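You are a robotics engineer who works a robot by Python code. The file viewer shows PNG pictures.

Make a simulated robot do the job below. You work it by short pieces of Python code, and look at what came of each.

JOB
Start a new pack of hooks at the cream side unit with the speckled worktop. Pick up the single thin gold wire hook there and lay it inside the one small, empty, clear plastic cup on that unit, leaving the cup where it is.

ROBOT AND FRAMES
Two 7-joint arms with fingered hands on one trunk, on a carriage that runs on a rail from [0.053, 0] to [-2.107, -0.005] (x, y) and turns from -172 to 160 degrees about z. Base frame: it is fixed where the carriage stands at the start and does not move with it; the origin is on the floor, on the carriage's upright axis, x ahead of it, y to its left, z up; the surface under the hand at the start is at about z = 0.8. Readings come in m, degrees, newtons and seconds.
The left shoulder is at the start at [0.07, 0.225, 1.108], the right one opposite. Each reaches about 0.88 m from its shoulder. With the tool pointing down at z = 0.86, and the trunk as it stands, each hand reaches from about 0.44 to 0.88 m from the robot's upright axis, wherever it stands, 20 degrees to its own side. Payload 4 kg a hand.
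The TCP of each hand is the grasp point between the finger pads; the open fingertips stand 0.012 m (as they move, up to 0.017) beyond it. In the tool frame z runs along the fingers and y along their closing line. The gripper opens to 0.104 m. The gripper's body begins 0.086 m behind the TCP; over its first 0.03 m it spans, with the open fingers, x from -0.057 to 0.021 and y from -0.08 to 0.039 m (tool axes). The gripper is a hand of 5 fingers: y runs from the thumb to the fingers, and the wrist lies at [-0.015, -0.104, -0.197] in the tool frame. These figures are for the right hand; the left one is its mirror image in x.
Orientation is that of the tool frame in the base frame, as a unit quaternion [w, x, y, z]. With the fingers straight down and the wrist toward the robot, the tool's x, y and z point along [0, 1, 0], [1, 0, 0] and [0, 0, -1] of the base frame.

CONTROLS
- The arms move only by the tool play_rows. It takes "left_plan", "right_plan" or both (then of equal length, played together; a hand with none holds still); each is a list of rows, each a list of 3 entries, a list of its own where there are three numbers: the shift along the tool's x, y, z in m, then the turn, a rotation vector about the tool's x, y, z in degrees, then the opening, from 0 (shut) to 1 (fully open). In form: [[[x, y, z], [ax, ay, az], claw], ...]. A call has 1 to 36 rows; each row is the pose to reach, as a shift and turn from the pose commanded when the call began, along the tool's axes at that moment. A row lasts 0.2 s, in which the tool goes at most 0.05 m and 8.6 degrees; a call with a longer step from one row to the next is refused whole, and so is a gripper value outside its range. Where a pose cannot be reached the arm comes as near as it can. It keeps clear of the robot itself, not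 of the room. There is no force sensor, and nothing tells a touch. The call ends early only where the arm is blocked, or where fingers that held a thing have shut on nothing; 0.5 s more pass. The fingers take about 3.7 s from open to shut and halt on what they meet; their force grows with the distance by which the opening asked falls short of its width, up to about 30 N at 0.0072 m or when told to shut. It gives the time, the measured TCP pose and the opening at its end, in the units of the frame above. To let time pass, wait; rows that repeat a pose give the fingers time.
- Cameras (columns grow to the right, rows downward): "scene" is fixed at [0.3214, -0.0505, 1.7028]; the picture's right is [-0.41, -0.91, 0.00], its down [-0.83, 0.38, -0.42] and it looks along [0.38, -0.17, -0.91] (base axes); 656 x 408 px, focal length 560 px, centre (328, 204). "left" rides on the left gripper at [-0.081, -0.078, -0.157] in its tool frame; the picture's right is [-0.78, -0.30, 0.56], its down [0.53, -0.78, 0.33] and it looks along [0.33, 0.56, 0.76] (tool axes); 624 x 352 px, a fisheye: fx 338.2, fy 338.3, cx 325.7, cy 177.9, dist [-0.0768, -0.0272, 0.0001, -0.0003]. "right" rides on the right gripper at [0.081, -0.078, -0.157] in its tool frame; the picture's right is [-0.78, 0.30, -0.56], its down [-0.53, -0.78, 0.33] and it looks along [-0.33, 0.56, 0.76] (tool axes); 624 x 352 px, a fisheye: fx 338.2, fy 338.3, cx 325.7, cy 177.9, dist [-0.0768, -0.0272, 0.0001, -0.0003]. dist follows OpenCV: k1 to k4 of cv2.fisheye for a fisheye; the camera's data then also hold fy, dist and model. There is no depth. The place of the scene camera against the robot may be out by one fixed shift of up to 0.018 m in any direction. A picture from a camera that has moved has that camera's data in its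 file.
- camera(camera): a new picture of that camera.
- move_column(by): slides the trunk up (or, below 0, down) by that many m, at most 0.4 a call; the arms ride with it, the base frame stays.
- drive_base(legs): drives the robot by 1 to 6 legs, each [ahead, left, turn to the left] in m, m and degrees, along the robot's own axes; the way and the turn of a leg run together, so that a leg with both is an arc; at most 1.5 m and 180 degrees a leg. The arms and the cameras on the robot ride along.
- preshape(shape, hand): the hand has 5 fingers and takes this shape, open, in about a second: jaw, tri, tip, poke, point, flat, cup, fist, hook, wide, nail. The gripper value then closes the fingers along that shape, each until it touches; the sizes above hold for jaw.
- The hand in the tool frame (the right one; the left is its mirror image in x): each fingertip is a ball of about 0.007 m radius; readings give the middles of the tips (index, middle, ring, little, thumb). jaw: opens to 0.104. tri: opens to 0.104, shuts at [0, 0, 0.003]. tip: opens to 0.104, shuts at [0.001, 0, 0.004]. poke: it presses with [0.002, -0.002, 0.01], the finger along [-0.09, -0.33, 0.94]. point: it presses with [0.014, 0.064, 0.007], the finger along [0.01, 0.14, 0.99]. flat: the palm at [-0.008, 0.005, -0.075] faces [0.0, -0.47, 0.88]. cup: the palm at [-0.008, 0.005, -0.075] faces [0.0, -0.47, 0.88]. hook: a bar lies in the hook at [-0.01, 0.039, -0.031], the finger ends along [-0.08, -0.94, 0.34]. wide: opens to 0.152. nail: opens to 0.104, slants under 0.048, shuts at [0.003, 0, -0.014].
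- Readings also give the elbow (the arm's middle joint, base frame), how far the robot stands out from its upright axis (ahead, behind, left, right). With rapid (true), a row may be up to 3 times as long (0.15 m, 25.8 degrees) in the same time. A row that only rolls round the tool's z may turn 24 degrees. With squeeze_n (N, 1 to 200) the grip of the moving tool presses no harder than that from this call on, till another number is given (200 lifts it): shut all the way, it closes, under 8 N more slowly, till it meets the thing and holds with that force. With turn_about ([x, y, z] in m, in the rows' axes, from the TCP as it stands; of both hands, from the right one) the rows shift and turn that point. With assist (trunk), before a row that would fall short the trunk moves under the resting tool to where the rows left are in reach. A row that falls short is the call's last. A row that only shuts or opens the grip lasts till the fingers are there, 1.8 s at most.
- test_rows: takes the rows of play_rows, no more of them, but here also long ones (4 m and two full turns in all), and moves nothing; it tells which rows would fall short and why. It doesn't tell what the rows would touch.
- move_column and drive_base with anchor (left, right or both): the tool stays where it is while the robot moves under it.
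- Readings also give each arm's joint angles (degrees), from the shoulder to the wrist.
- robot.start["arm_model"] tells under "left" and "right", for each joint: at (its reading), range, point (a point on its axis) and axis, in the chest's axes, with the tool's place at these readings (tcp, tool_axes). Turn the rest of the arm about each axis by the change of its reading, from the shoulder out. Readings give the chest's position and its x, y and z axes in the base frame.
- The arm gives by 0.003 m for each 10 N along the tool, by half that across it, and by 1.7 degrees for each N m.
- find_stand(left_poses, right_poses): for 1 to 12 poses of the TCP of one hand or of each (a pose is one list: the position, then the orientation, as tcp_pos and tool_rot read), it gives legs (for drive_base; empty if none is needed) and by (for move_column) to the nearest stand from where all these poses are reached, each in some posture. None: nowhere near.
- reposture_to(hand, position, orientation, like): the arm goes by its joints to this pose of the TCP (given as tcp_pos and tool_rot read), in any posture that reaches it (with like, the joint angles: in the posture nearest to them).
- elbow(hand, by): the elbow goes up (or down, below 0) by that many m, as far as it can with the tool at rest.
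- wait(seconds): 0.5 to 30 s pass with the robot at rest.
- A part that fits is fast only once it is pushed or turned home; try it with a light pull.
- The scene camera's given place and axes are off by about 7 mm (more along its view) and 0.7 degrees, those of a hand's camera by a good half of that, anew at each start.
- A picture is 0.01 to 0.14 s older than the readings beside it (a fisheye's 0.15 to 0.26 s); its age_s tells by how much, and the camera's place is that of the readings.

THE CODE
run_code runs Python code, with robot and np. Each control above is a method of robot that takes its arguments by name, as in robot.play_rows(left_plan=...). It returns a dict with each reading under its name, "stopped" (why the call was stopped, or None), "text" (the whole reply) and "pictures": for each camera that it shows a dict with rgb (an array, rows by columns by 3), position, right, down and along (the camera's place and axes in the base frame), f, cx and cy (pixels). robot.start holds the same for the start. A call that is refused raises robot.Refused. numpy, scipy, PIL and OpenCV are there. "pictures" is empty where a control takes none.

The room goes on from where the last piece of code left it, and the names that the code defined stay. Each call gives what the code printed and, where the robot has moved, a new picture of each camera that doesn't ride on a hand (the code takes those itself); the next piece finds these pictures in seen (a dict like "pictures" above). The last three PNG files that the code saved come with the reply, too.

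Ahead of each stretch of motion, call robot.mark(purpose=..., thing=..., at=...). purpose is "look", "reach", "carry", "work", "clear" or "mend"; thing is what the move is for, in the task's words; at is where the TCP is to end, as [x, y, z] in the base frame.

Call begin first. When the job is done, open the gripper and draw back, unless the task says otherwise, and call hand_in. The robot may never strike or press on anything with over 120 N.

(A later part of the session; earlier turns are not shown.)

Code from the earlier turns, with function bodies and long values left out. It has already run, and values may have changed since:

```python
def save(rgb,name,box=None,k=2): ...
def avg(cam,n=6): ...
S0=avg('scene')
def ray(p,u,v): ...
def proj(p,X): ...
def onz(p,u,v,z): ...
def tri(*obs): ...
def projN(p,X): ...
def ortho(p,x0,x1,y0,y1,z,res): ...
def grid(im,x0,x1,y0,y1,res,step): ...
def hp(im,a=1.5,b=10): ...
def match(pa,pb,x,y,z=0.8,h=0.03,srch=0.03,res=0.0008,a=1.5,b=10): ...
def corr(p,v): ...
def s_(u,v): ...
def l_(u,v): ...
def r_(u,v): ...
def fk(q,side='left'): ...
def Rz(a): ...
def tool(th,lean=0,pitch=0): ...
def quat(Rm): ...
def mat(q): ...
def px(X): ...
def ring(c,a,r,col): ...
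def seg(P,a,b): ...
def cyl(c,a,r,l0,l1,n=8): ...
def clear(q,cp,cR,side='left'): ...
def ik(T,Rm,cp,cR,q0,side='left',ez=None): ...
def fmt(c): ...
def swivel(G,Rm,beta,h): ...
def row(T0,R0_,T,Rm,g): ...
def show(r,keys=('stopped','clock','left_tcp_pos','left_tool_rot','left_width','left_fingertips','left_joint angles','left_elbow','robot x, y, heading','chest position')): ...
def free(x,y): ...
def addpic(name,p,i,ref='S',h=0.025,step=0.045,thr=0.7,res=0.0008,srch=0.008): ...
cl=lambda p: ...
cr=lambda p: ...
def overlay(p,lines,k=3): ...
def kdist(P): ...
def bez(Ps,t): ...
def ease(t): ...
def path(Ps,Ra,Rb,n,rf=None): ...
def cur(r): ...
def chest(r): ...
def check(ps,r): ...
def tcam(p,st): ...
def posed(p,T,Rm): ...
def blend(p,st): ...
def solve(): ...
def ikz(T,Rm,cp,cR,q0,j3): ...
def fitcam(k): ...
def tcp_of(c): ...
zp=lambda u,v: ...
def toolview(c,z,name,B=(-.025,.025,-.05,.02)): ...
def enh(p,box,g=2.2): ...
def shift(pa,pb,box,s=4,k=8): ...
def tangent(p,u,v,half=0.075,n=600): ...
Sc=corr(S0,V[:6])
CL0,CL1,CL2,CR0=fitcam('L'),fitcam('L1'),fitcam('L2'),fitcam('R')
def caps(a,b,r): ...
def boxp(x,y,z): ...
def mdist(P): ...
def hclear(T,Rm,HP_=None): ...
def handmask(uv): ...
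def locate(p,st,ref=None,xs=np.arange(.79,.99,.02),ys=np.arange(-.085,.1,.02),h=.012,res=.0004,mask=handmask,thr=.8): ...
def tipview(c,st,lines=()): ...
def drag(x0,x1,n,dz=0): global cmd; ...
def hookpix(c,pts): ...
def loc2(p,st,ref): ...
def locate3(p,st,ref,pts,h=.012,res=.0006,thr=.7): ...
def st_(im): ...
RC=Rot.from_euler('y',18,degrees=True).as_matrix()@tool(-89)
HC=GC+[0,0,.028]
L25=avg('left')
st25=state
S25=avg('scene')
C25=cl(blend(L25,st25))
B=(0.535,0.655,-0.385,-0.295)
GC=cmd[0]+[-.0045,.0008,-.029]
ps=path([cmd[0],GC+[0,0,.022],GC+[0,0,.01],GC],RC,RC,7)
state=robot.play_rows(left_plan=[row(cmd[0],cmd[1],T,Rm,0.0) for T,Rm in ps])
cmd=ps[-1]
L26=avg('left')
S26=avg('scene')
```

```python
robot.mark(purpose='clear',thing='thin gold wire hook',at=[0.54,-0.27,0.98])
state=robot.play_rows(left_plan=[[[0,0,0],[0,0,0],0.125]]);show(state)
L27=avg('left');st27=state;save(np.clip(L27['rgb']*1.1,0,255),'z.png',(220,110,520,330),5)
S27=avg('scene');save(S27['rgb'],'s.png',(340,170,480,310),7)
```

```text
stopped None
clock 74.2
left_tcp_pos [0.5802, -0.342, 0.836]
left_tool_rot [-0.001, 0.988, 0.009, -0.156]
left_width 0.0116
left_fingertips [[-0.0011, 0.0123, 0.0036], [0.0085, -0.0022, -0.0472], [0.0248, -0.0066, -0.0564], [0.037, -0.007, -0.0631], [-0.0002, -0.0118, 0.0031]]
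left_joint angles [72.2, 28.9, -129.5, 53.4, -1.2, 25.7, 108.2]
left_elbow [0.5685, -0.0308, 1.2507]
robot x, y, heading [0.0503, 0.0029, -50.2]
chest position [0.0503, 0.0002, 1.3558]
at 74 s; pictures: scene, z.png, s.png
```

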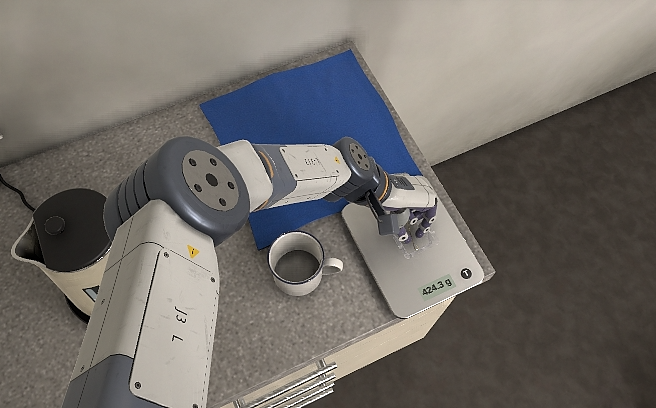

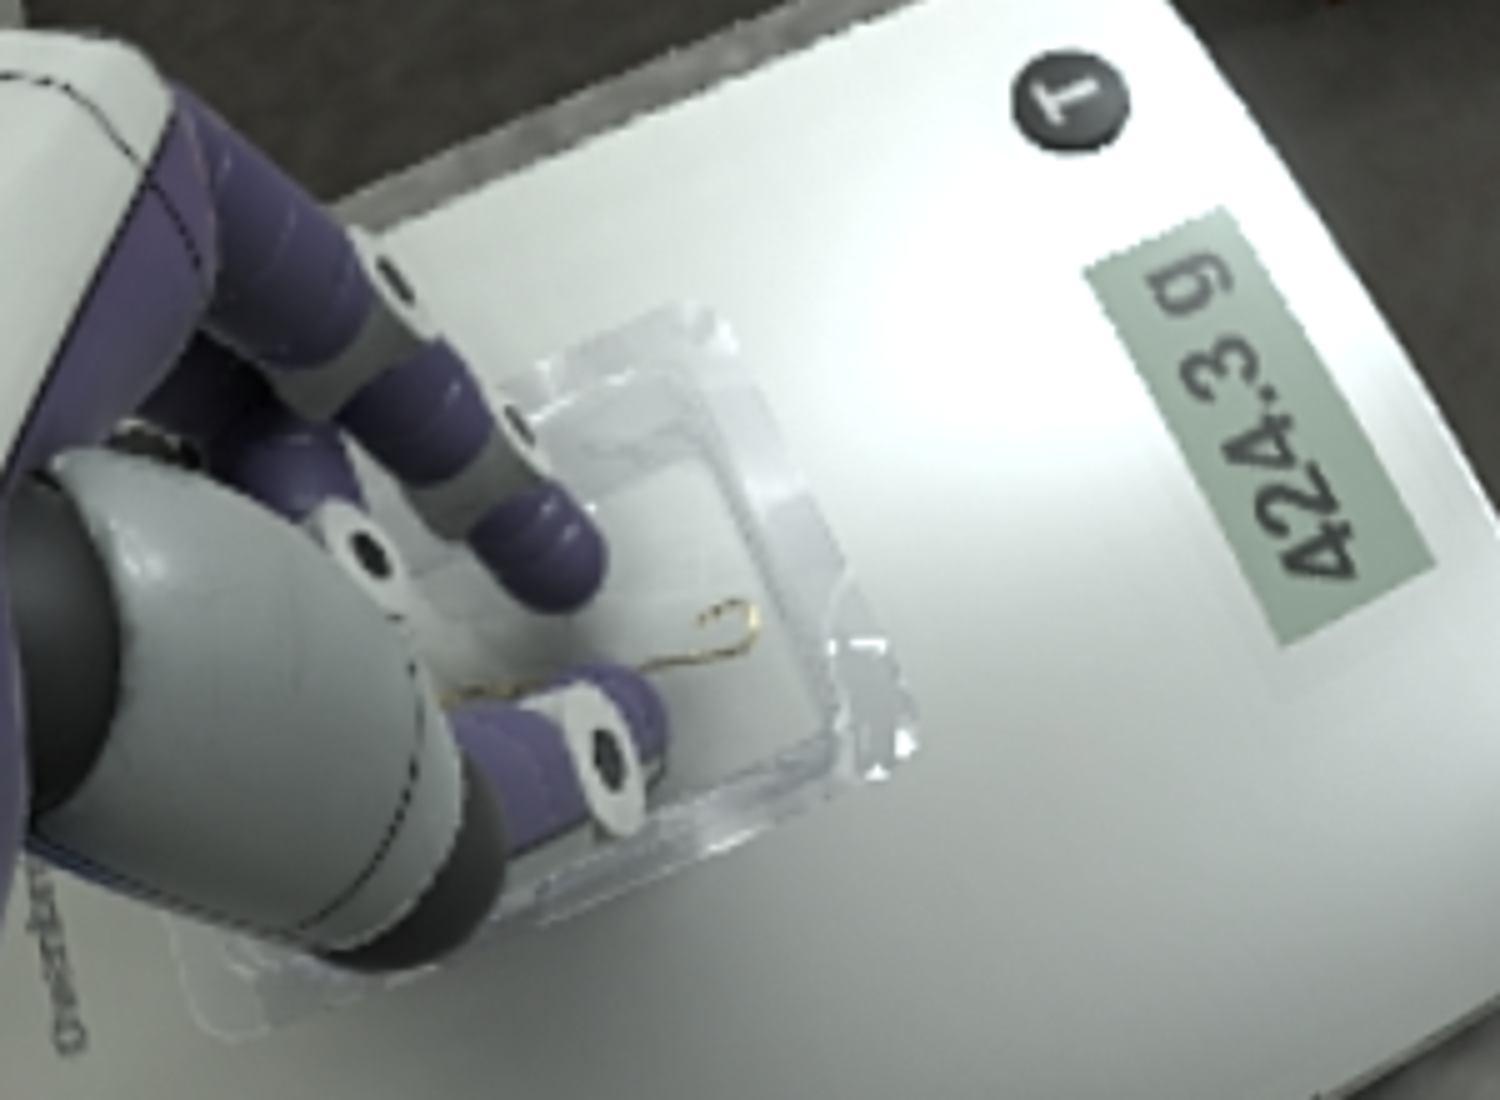

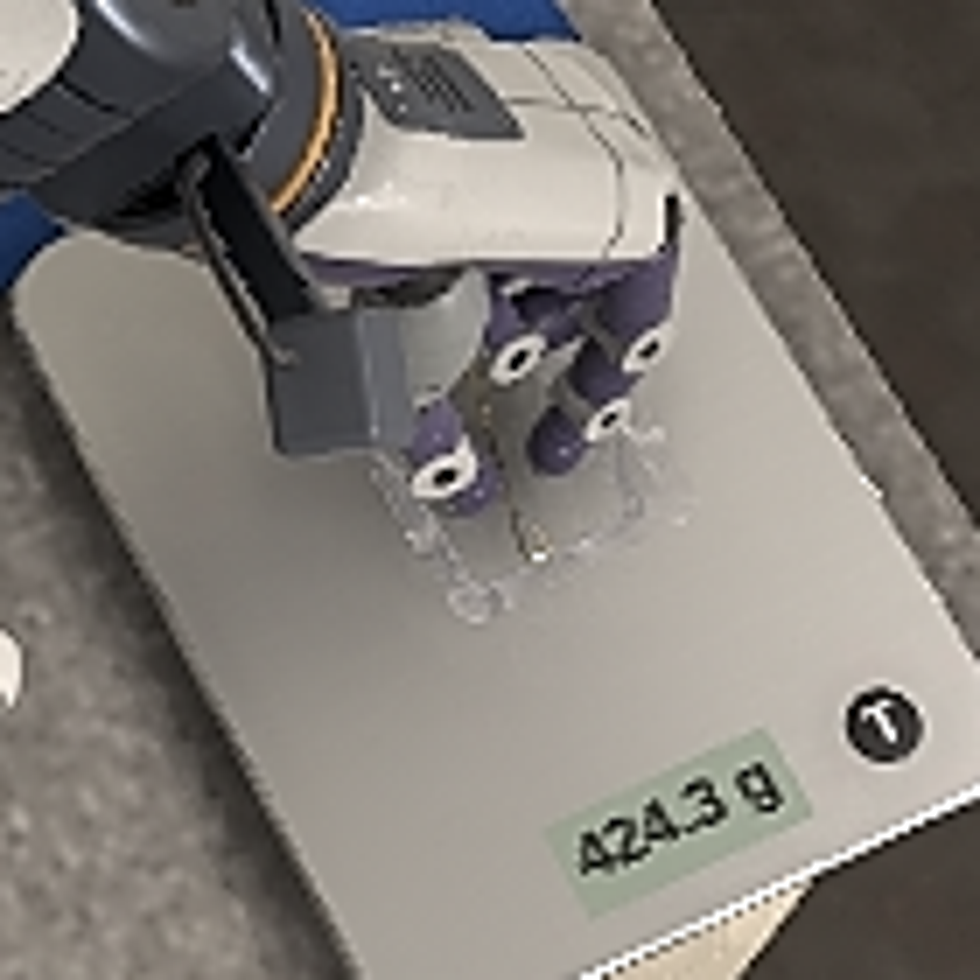

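```python
state=robot.play_rows(left_plan=[[(cmd[1].T@[0,0,z]).tolist(),[0,0,0],0.125] for z in(.003,.007,.010,.011)]);show(state);cmd=(cmd[0]+[0,0,.011],cmd[1])
L28=avg('left');st28=state;save(np.clip(L28['rgb']*1.1,0,255),'z.png',(220,110,520,340),5)
S28=avg('scene');save(S28['rgb'],'s.png',(340,170,480,310),7)
```

```text
stopped None
clock 75.5
left_tcp_pos [0.5803, -0.3405, 0.8443]
left_tool_rot [-0.003, 0.988, 0.01, -0.156]
left_width 0.0135
left_fingertips [[-0.0009, 0.0084, 0.0027], [0.0089, -0.0031, -0.0506], [0.0254, -0.0073, -0.0578], [0.0357, -0.0075, -0.0652], [-0.0018, -0.0098, 0.0006]]
left_joint angles [74.0, 29.7, -130.5, 55.9, -1.5, 24.9, 109.2]
left_elbow [0.5708, -0.0318, 1.2615]
robot x, y, heading [0.0503, 0.0029, -50.2]
chest position [0.0509, -0.0002, 1.3558]
at 76 s; pictures: scene, z.png, s.png
```

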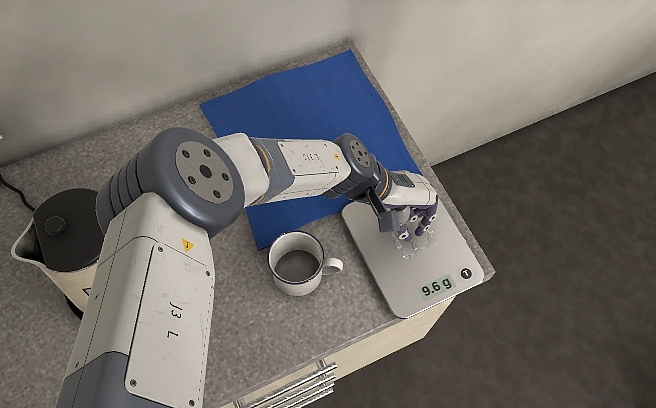

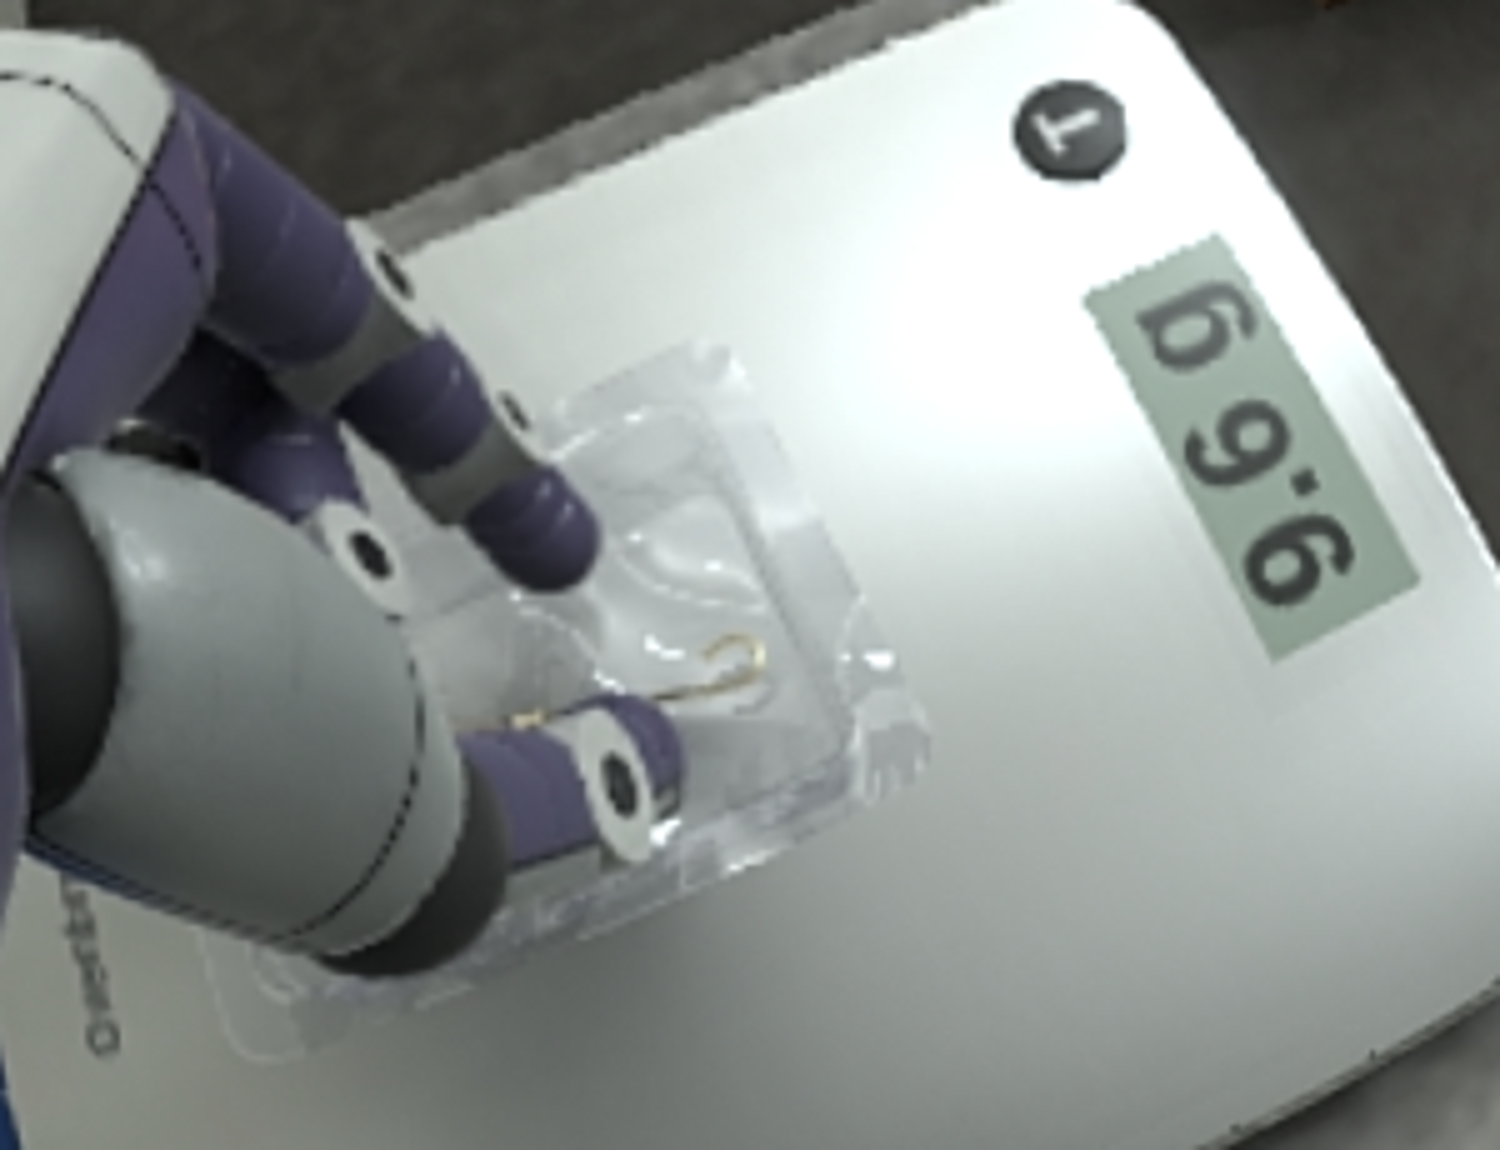

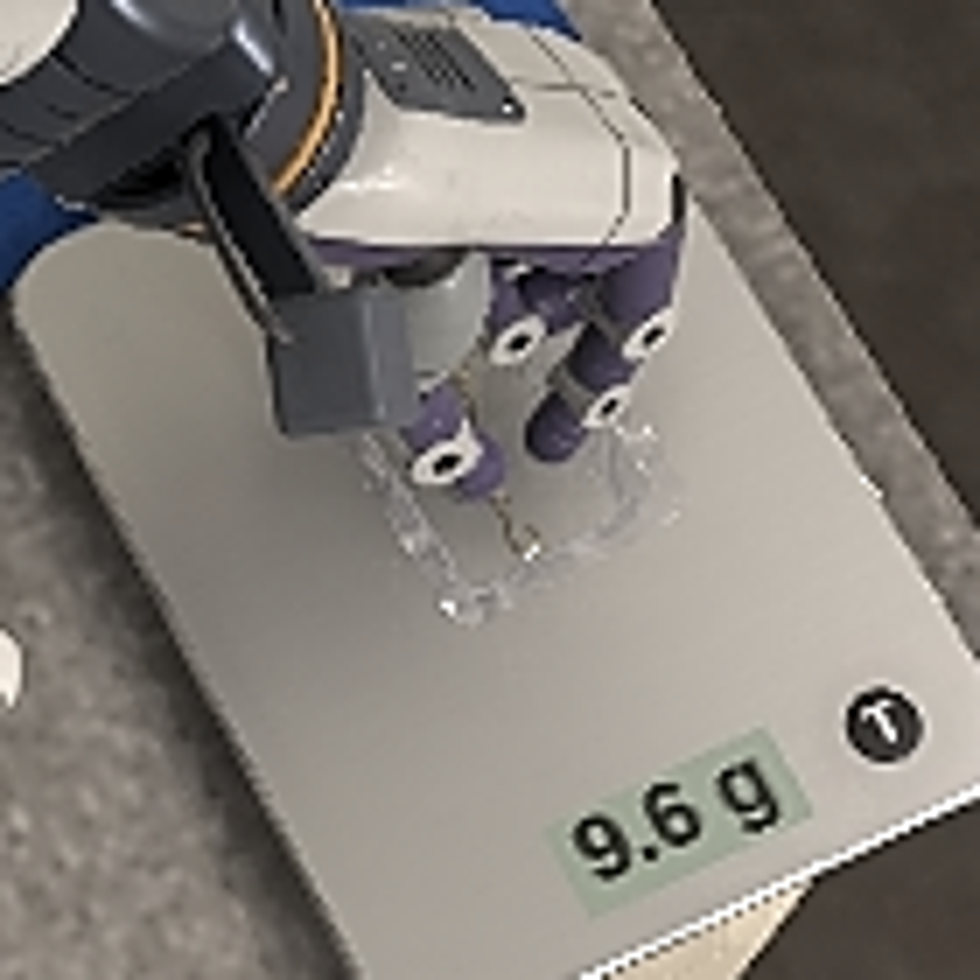

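```python
GF=np.array([.62,-.25,.97]);n=17
robot.mark(purpose='clear',thing='thin gold wire hook',at=GF.tolist())
ps=path([cmd[0],cmd[0]+[0,0,.06],cmd[0]+[0,.01,.115],GF],cmd[1],tool(-89),n,lambda t:ease(max(0,(t-.2)/.8)))
rows=[row(cmd[0],cmd[1],T,Rm,.125+.875*max(0,(i-3)/13)) for i,(T,Rm) in enumerate(ps)]
print([round(float(T[2]),3) for T,_ in ps]);tr=robot.test_rows(left_plan=rows)['text'];assert tr.startswith('every row')
state=robot.play_rows(left_plan=rows);show(state);cmd=ps[-1]
L29=avg('left');st29=state;save(L29['rgb'],'l.png')
S29=avg('scene');save(np.hstack([p['rgb'][170:310,340:480] for p in(S0,S29)]),'s.png',k=7)
```

```text
[0.847, 0.852, 0.86, 0.87, 0.882, 0.894, 0.907, 0.92, 0.932, 0.943, 0.951, 0.958, 0.963, 0.967, 0.969, 0.97, 0.97]
stopped None
clock 79.5
left_tcp_pos [0.6185, -0.2503, 0.9699]
left_tool_rot [0.003, 1.0, 0.008, -0.001]
left_width 0.1
left_fingertips [[-0.0004, 0.0566, 0.0028], [0.0087, -0.0033, -0.0468], [0.0249, -0.0069, -0.0544], [0.0374, -0.0078, -0.0621], [0.0006, -0.06, 0.002]]
left_joint angles [104.3, 49.3, -147.1, 95.4, -75.8, 6.4, 172.8]
left_elbow [0.6045, 0.0761, 1.3959]
robot x, y, heading [0.0503, 0.0029, -50.2]
chest position [0.0508, -0.0003, 1.3558]
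at 79 s; pictures: scene, l.png, s.png
```

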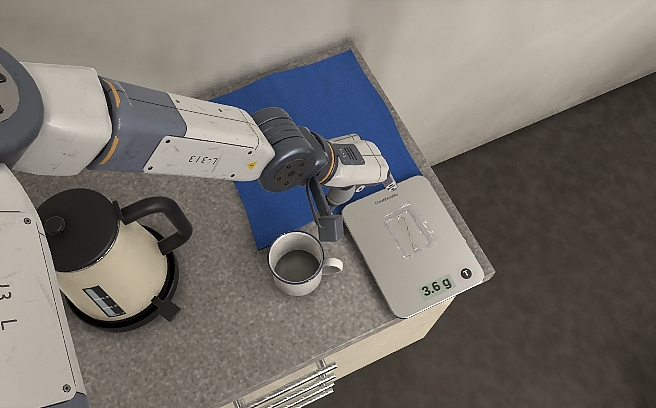

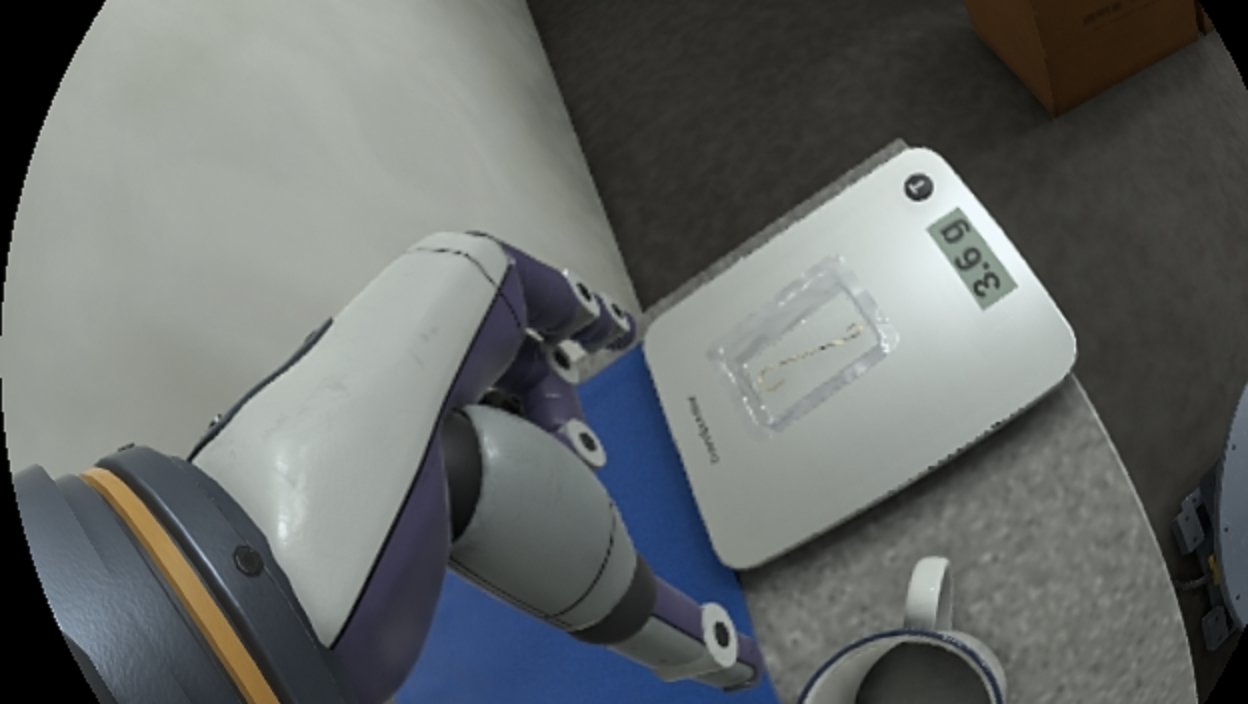

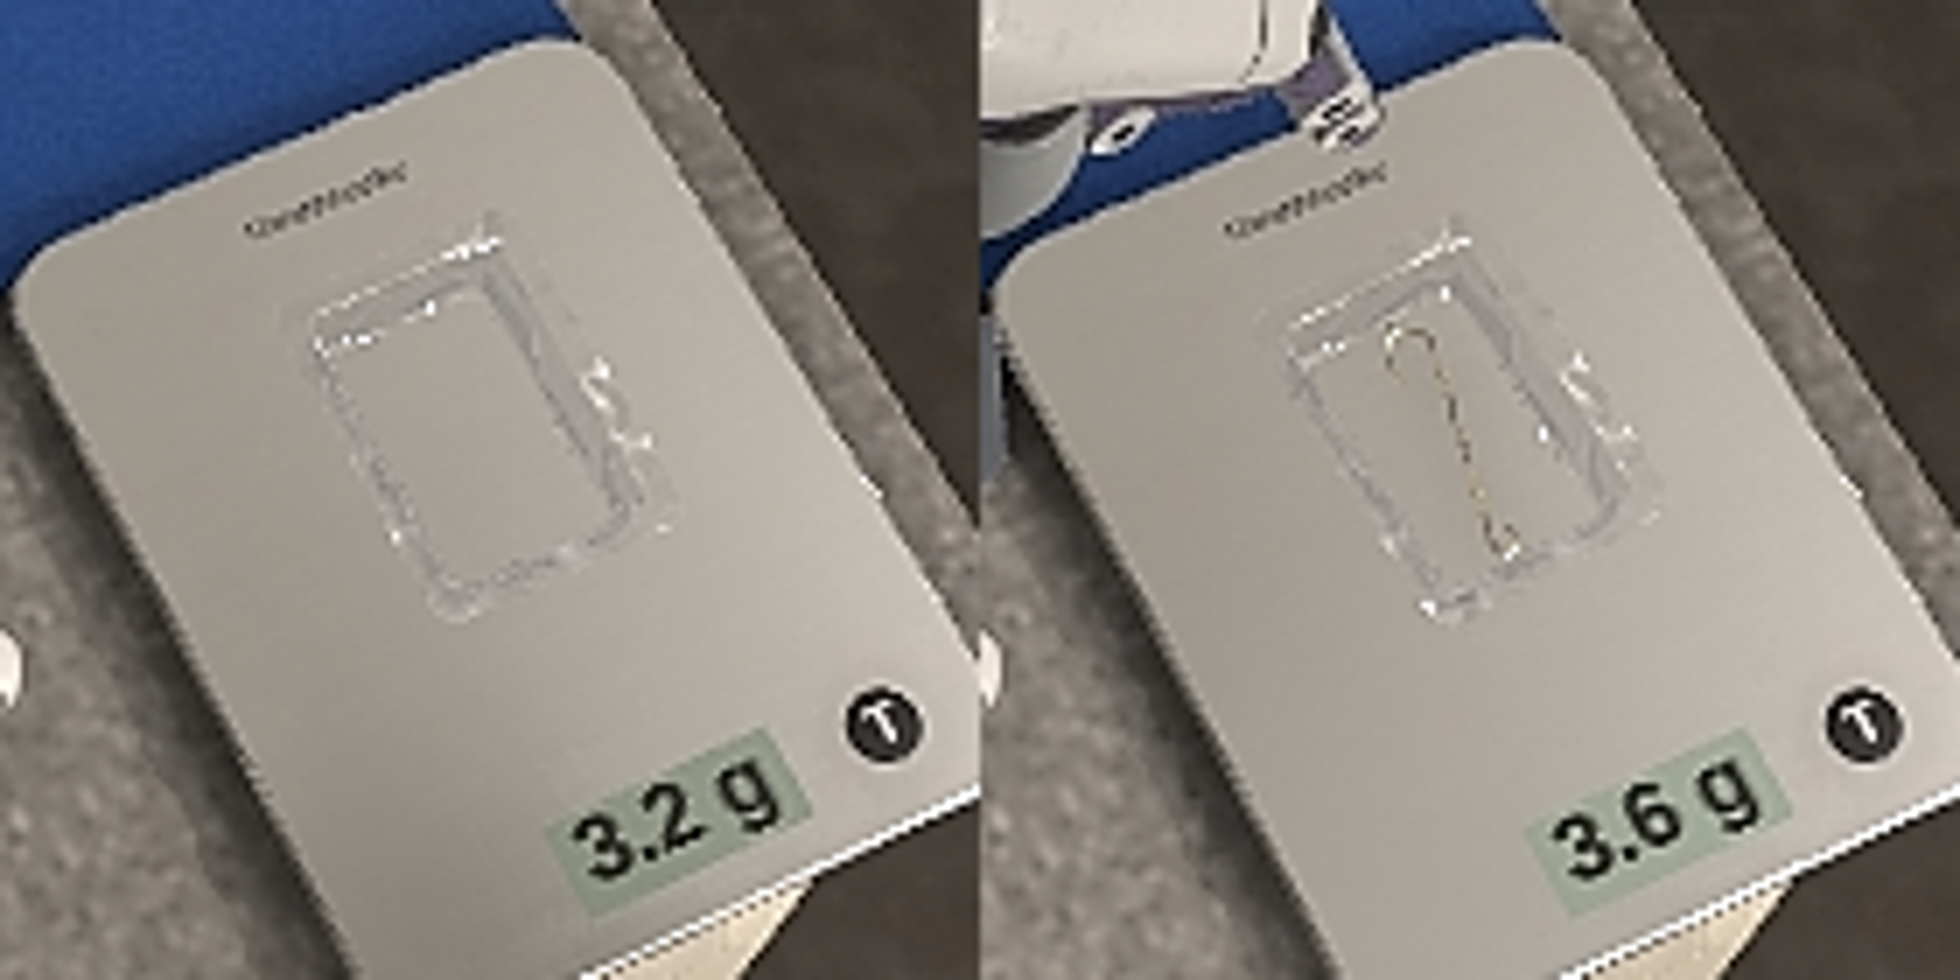

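```python
for nm,b in(('kettle handle',(140,198,196,250)),('kettle switch',(150,296,186,326)),('mug',(266,244,345,298)),('cloth',(320,44,372,90)),('scale',(455,262,490,296))): print(nm,shift(S0,S29,b))
save(np.clip(L29['rgb'],0,255),'z.png',(345,115,465,230),8)
```

```text
kettle handle (0.976, 0.0, 0.0)
kettle switch (0.992, 0.0, 0.0)
mug (0.992, 0.0, 0.0)
cloth (0.976, 0.125, 0.0)
scale (0.997, 0.0, 0.0)
at 79 s; pictures: z.png
```

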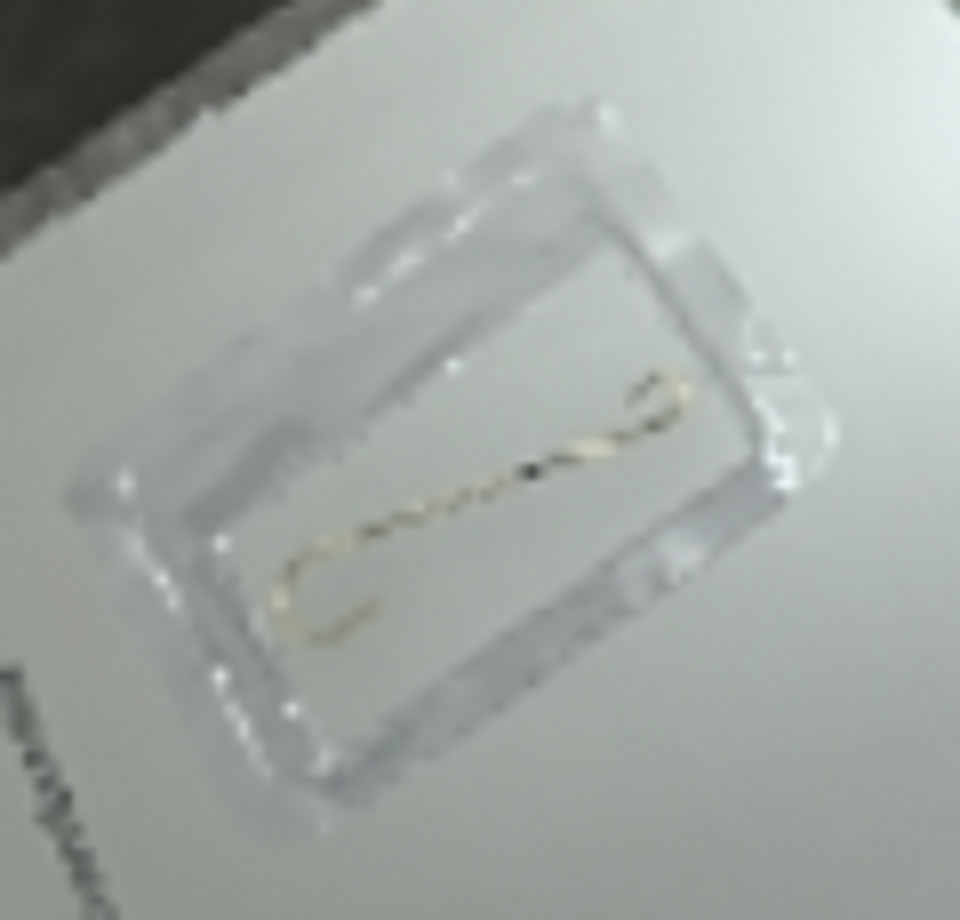

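Request:
hand_in()

```text
Handed in.
```

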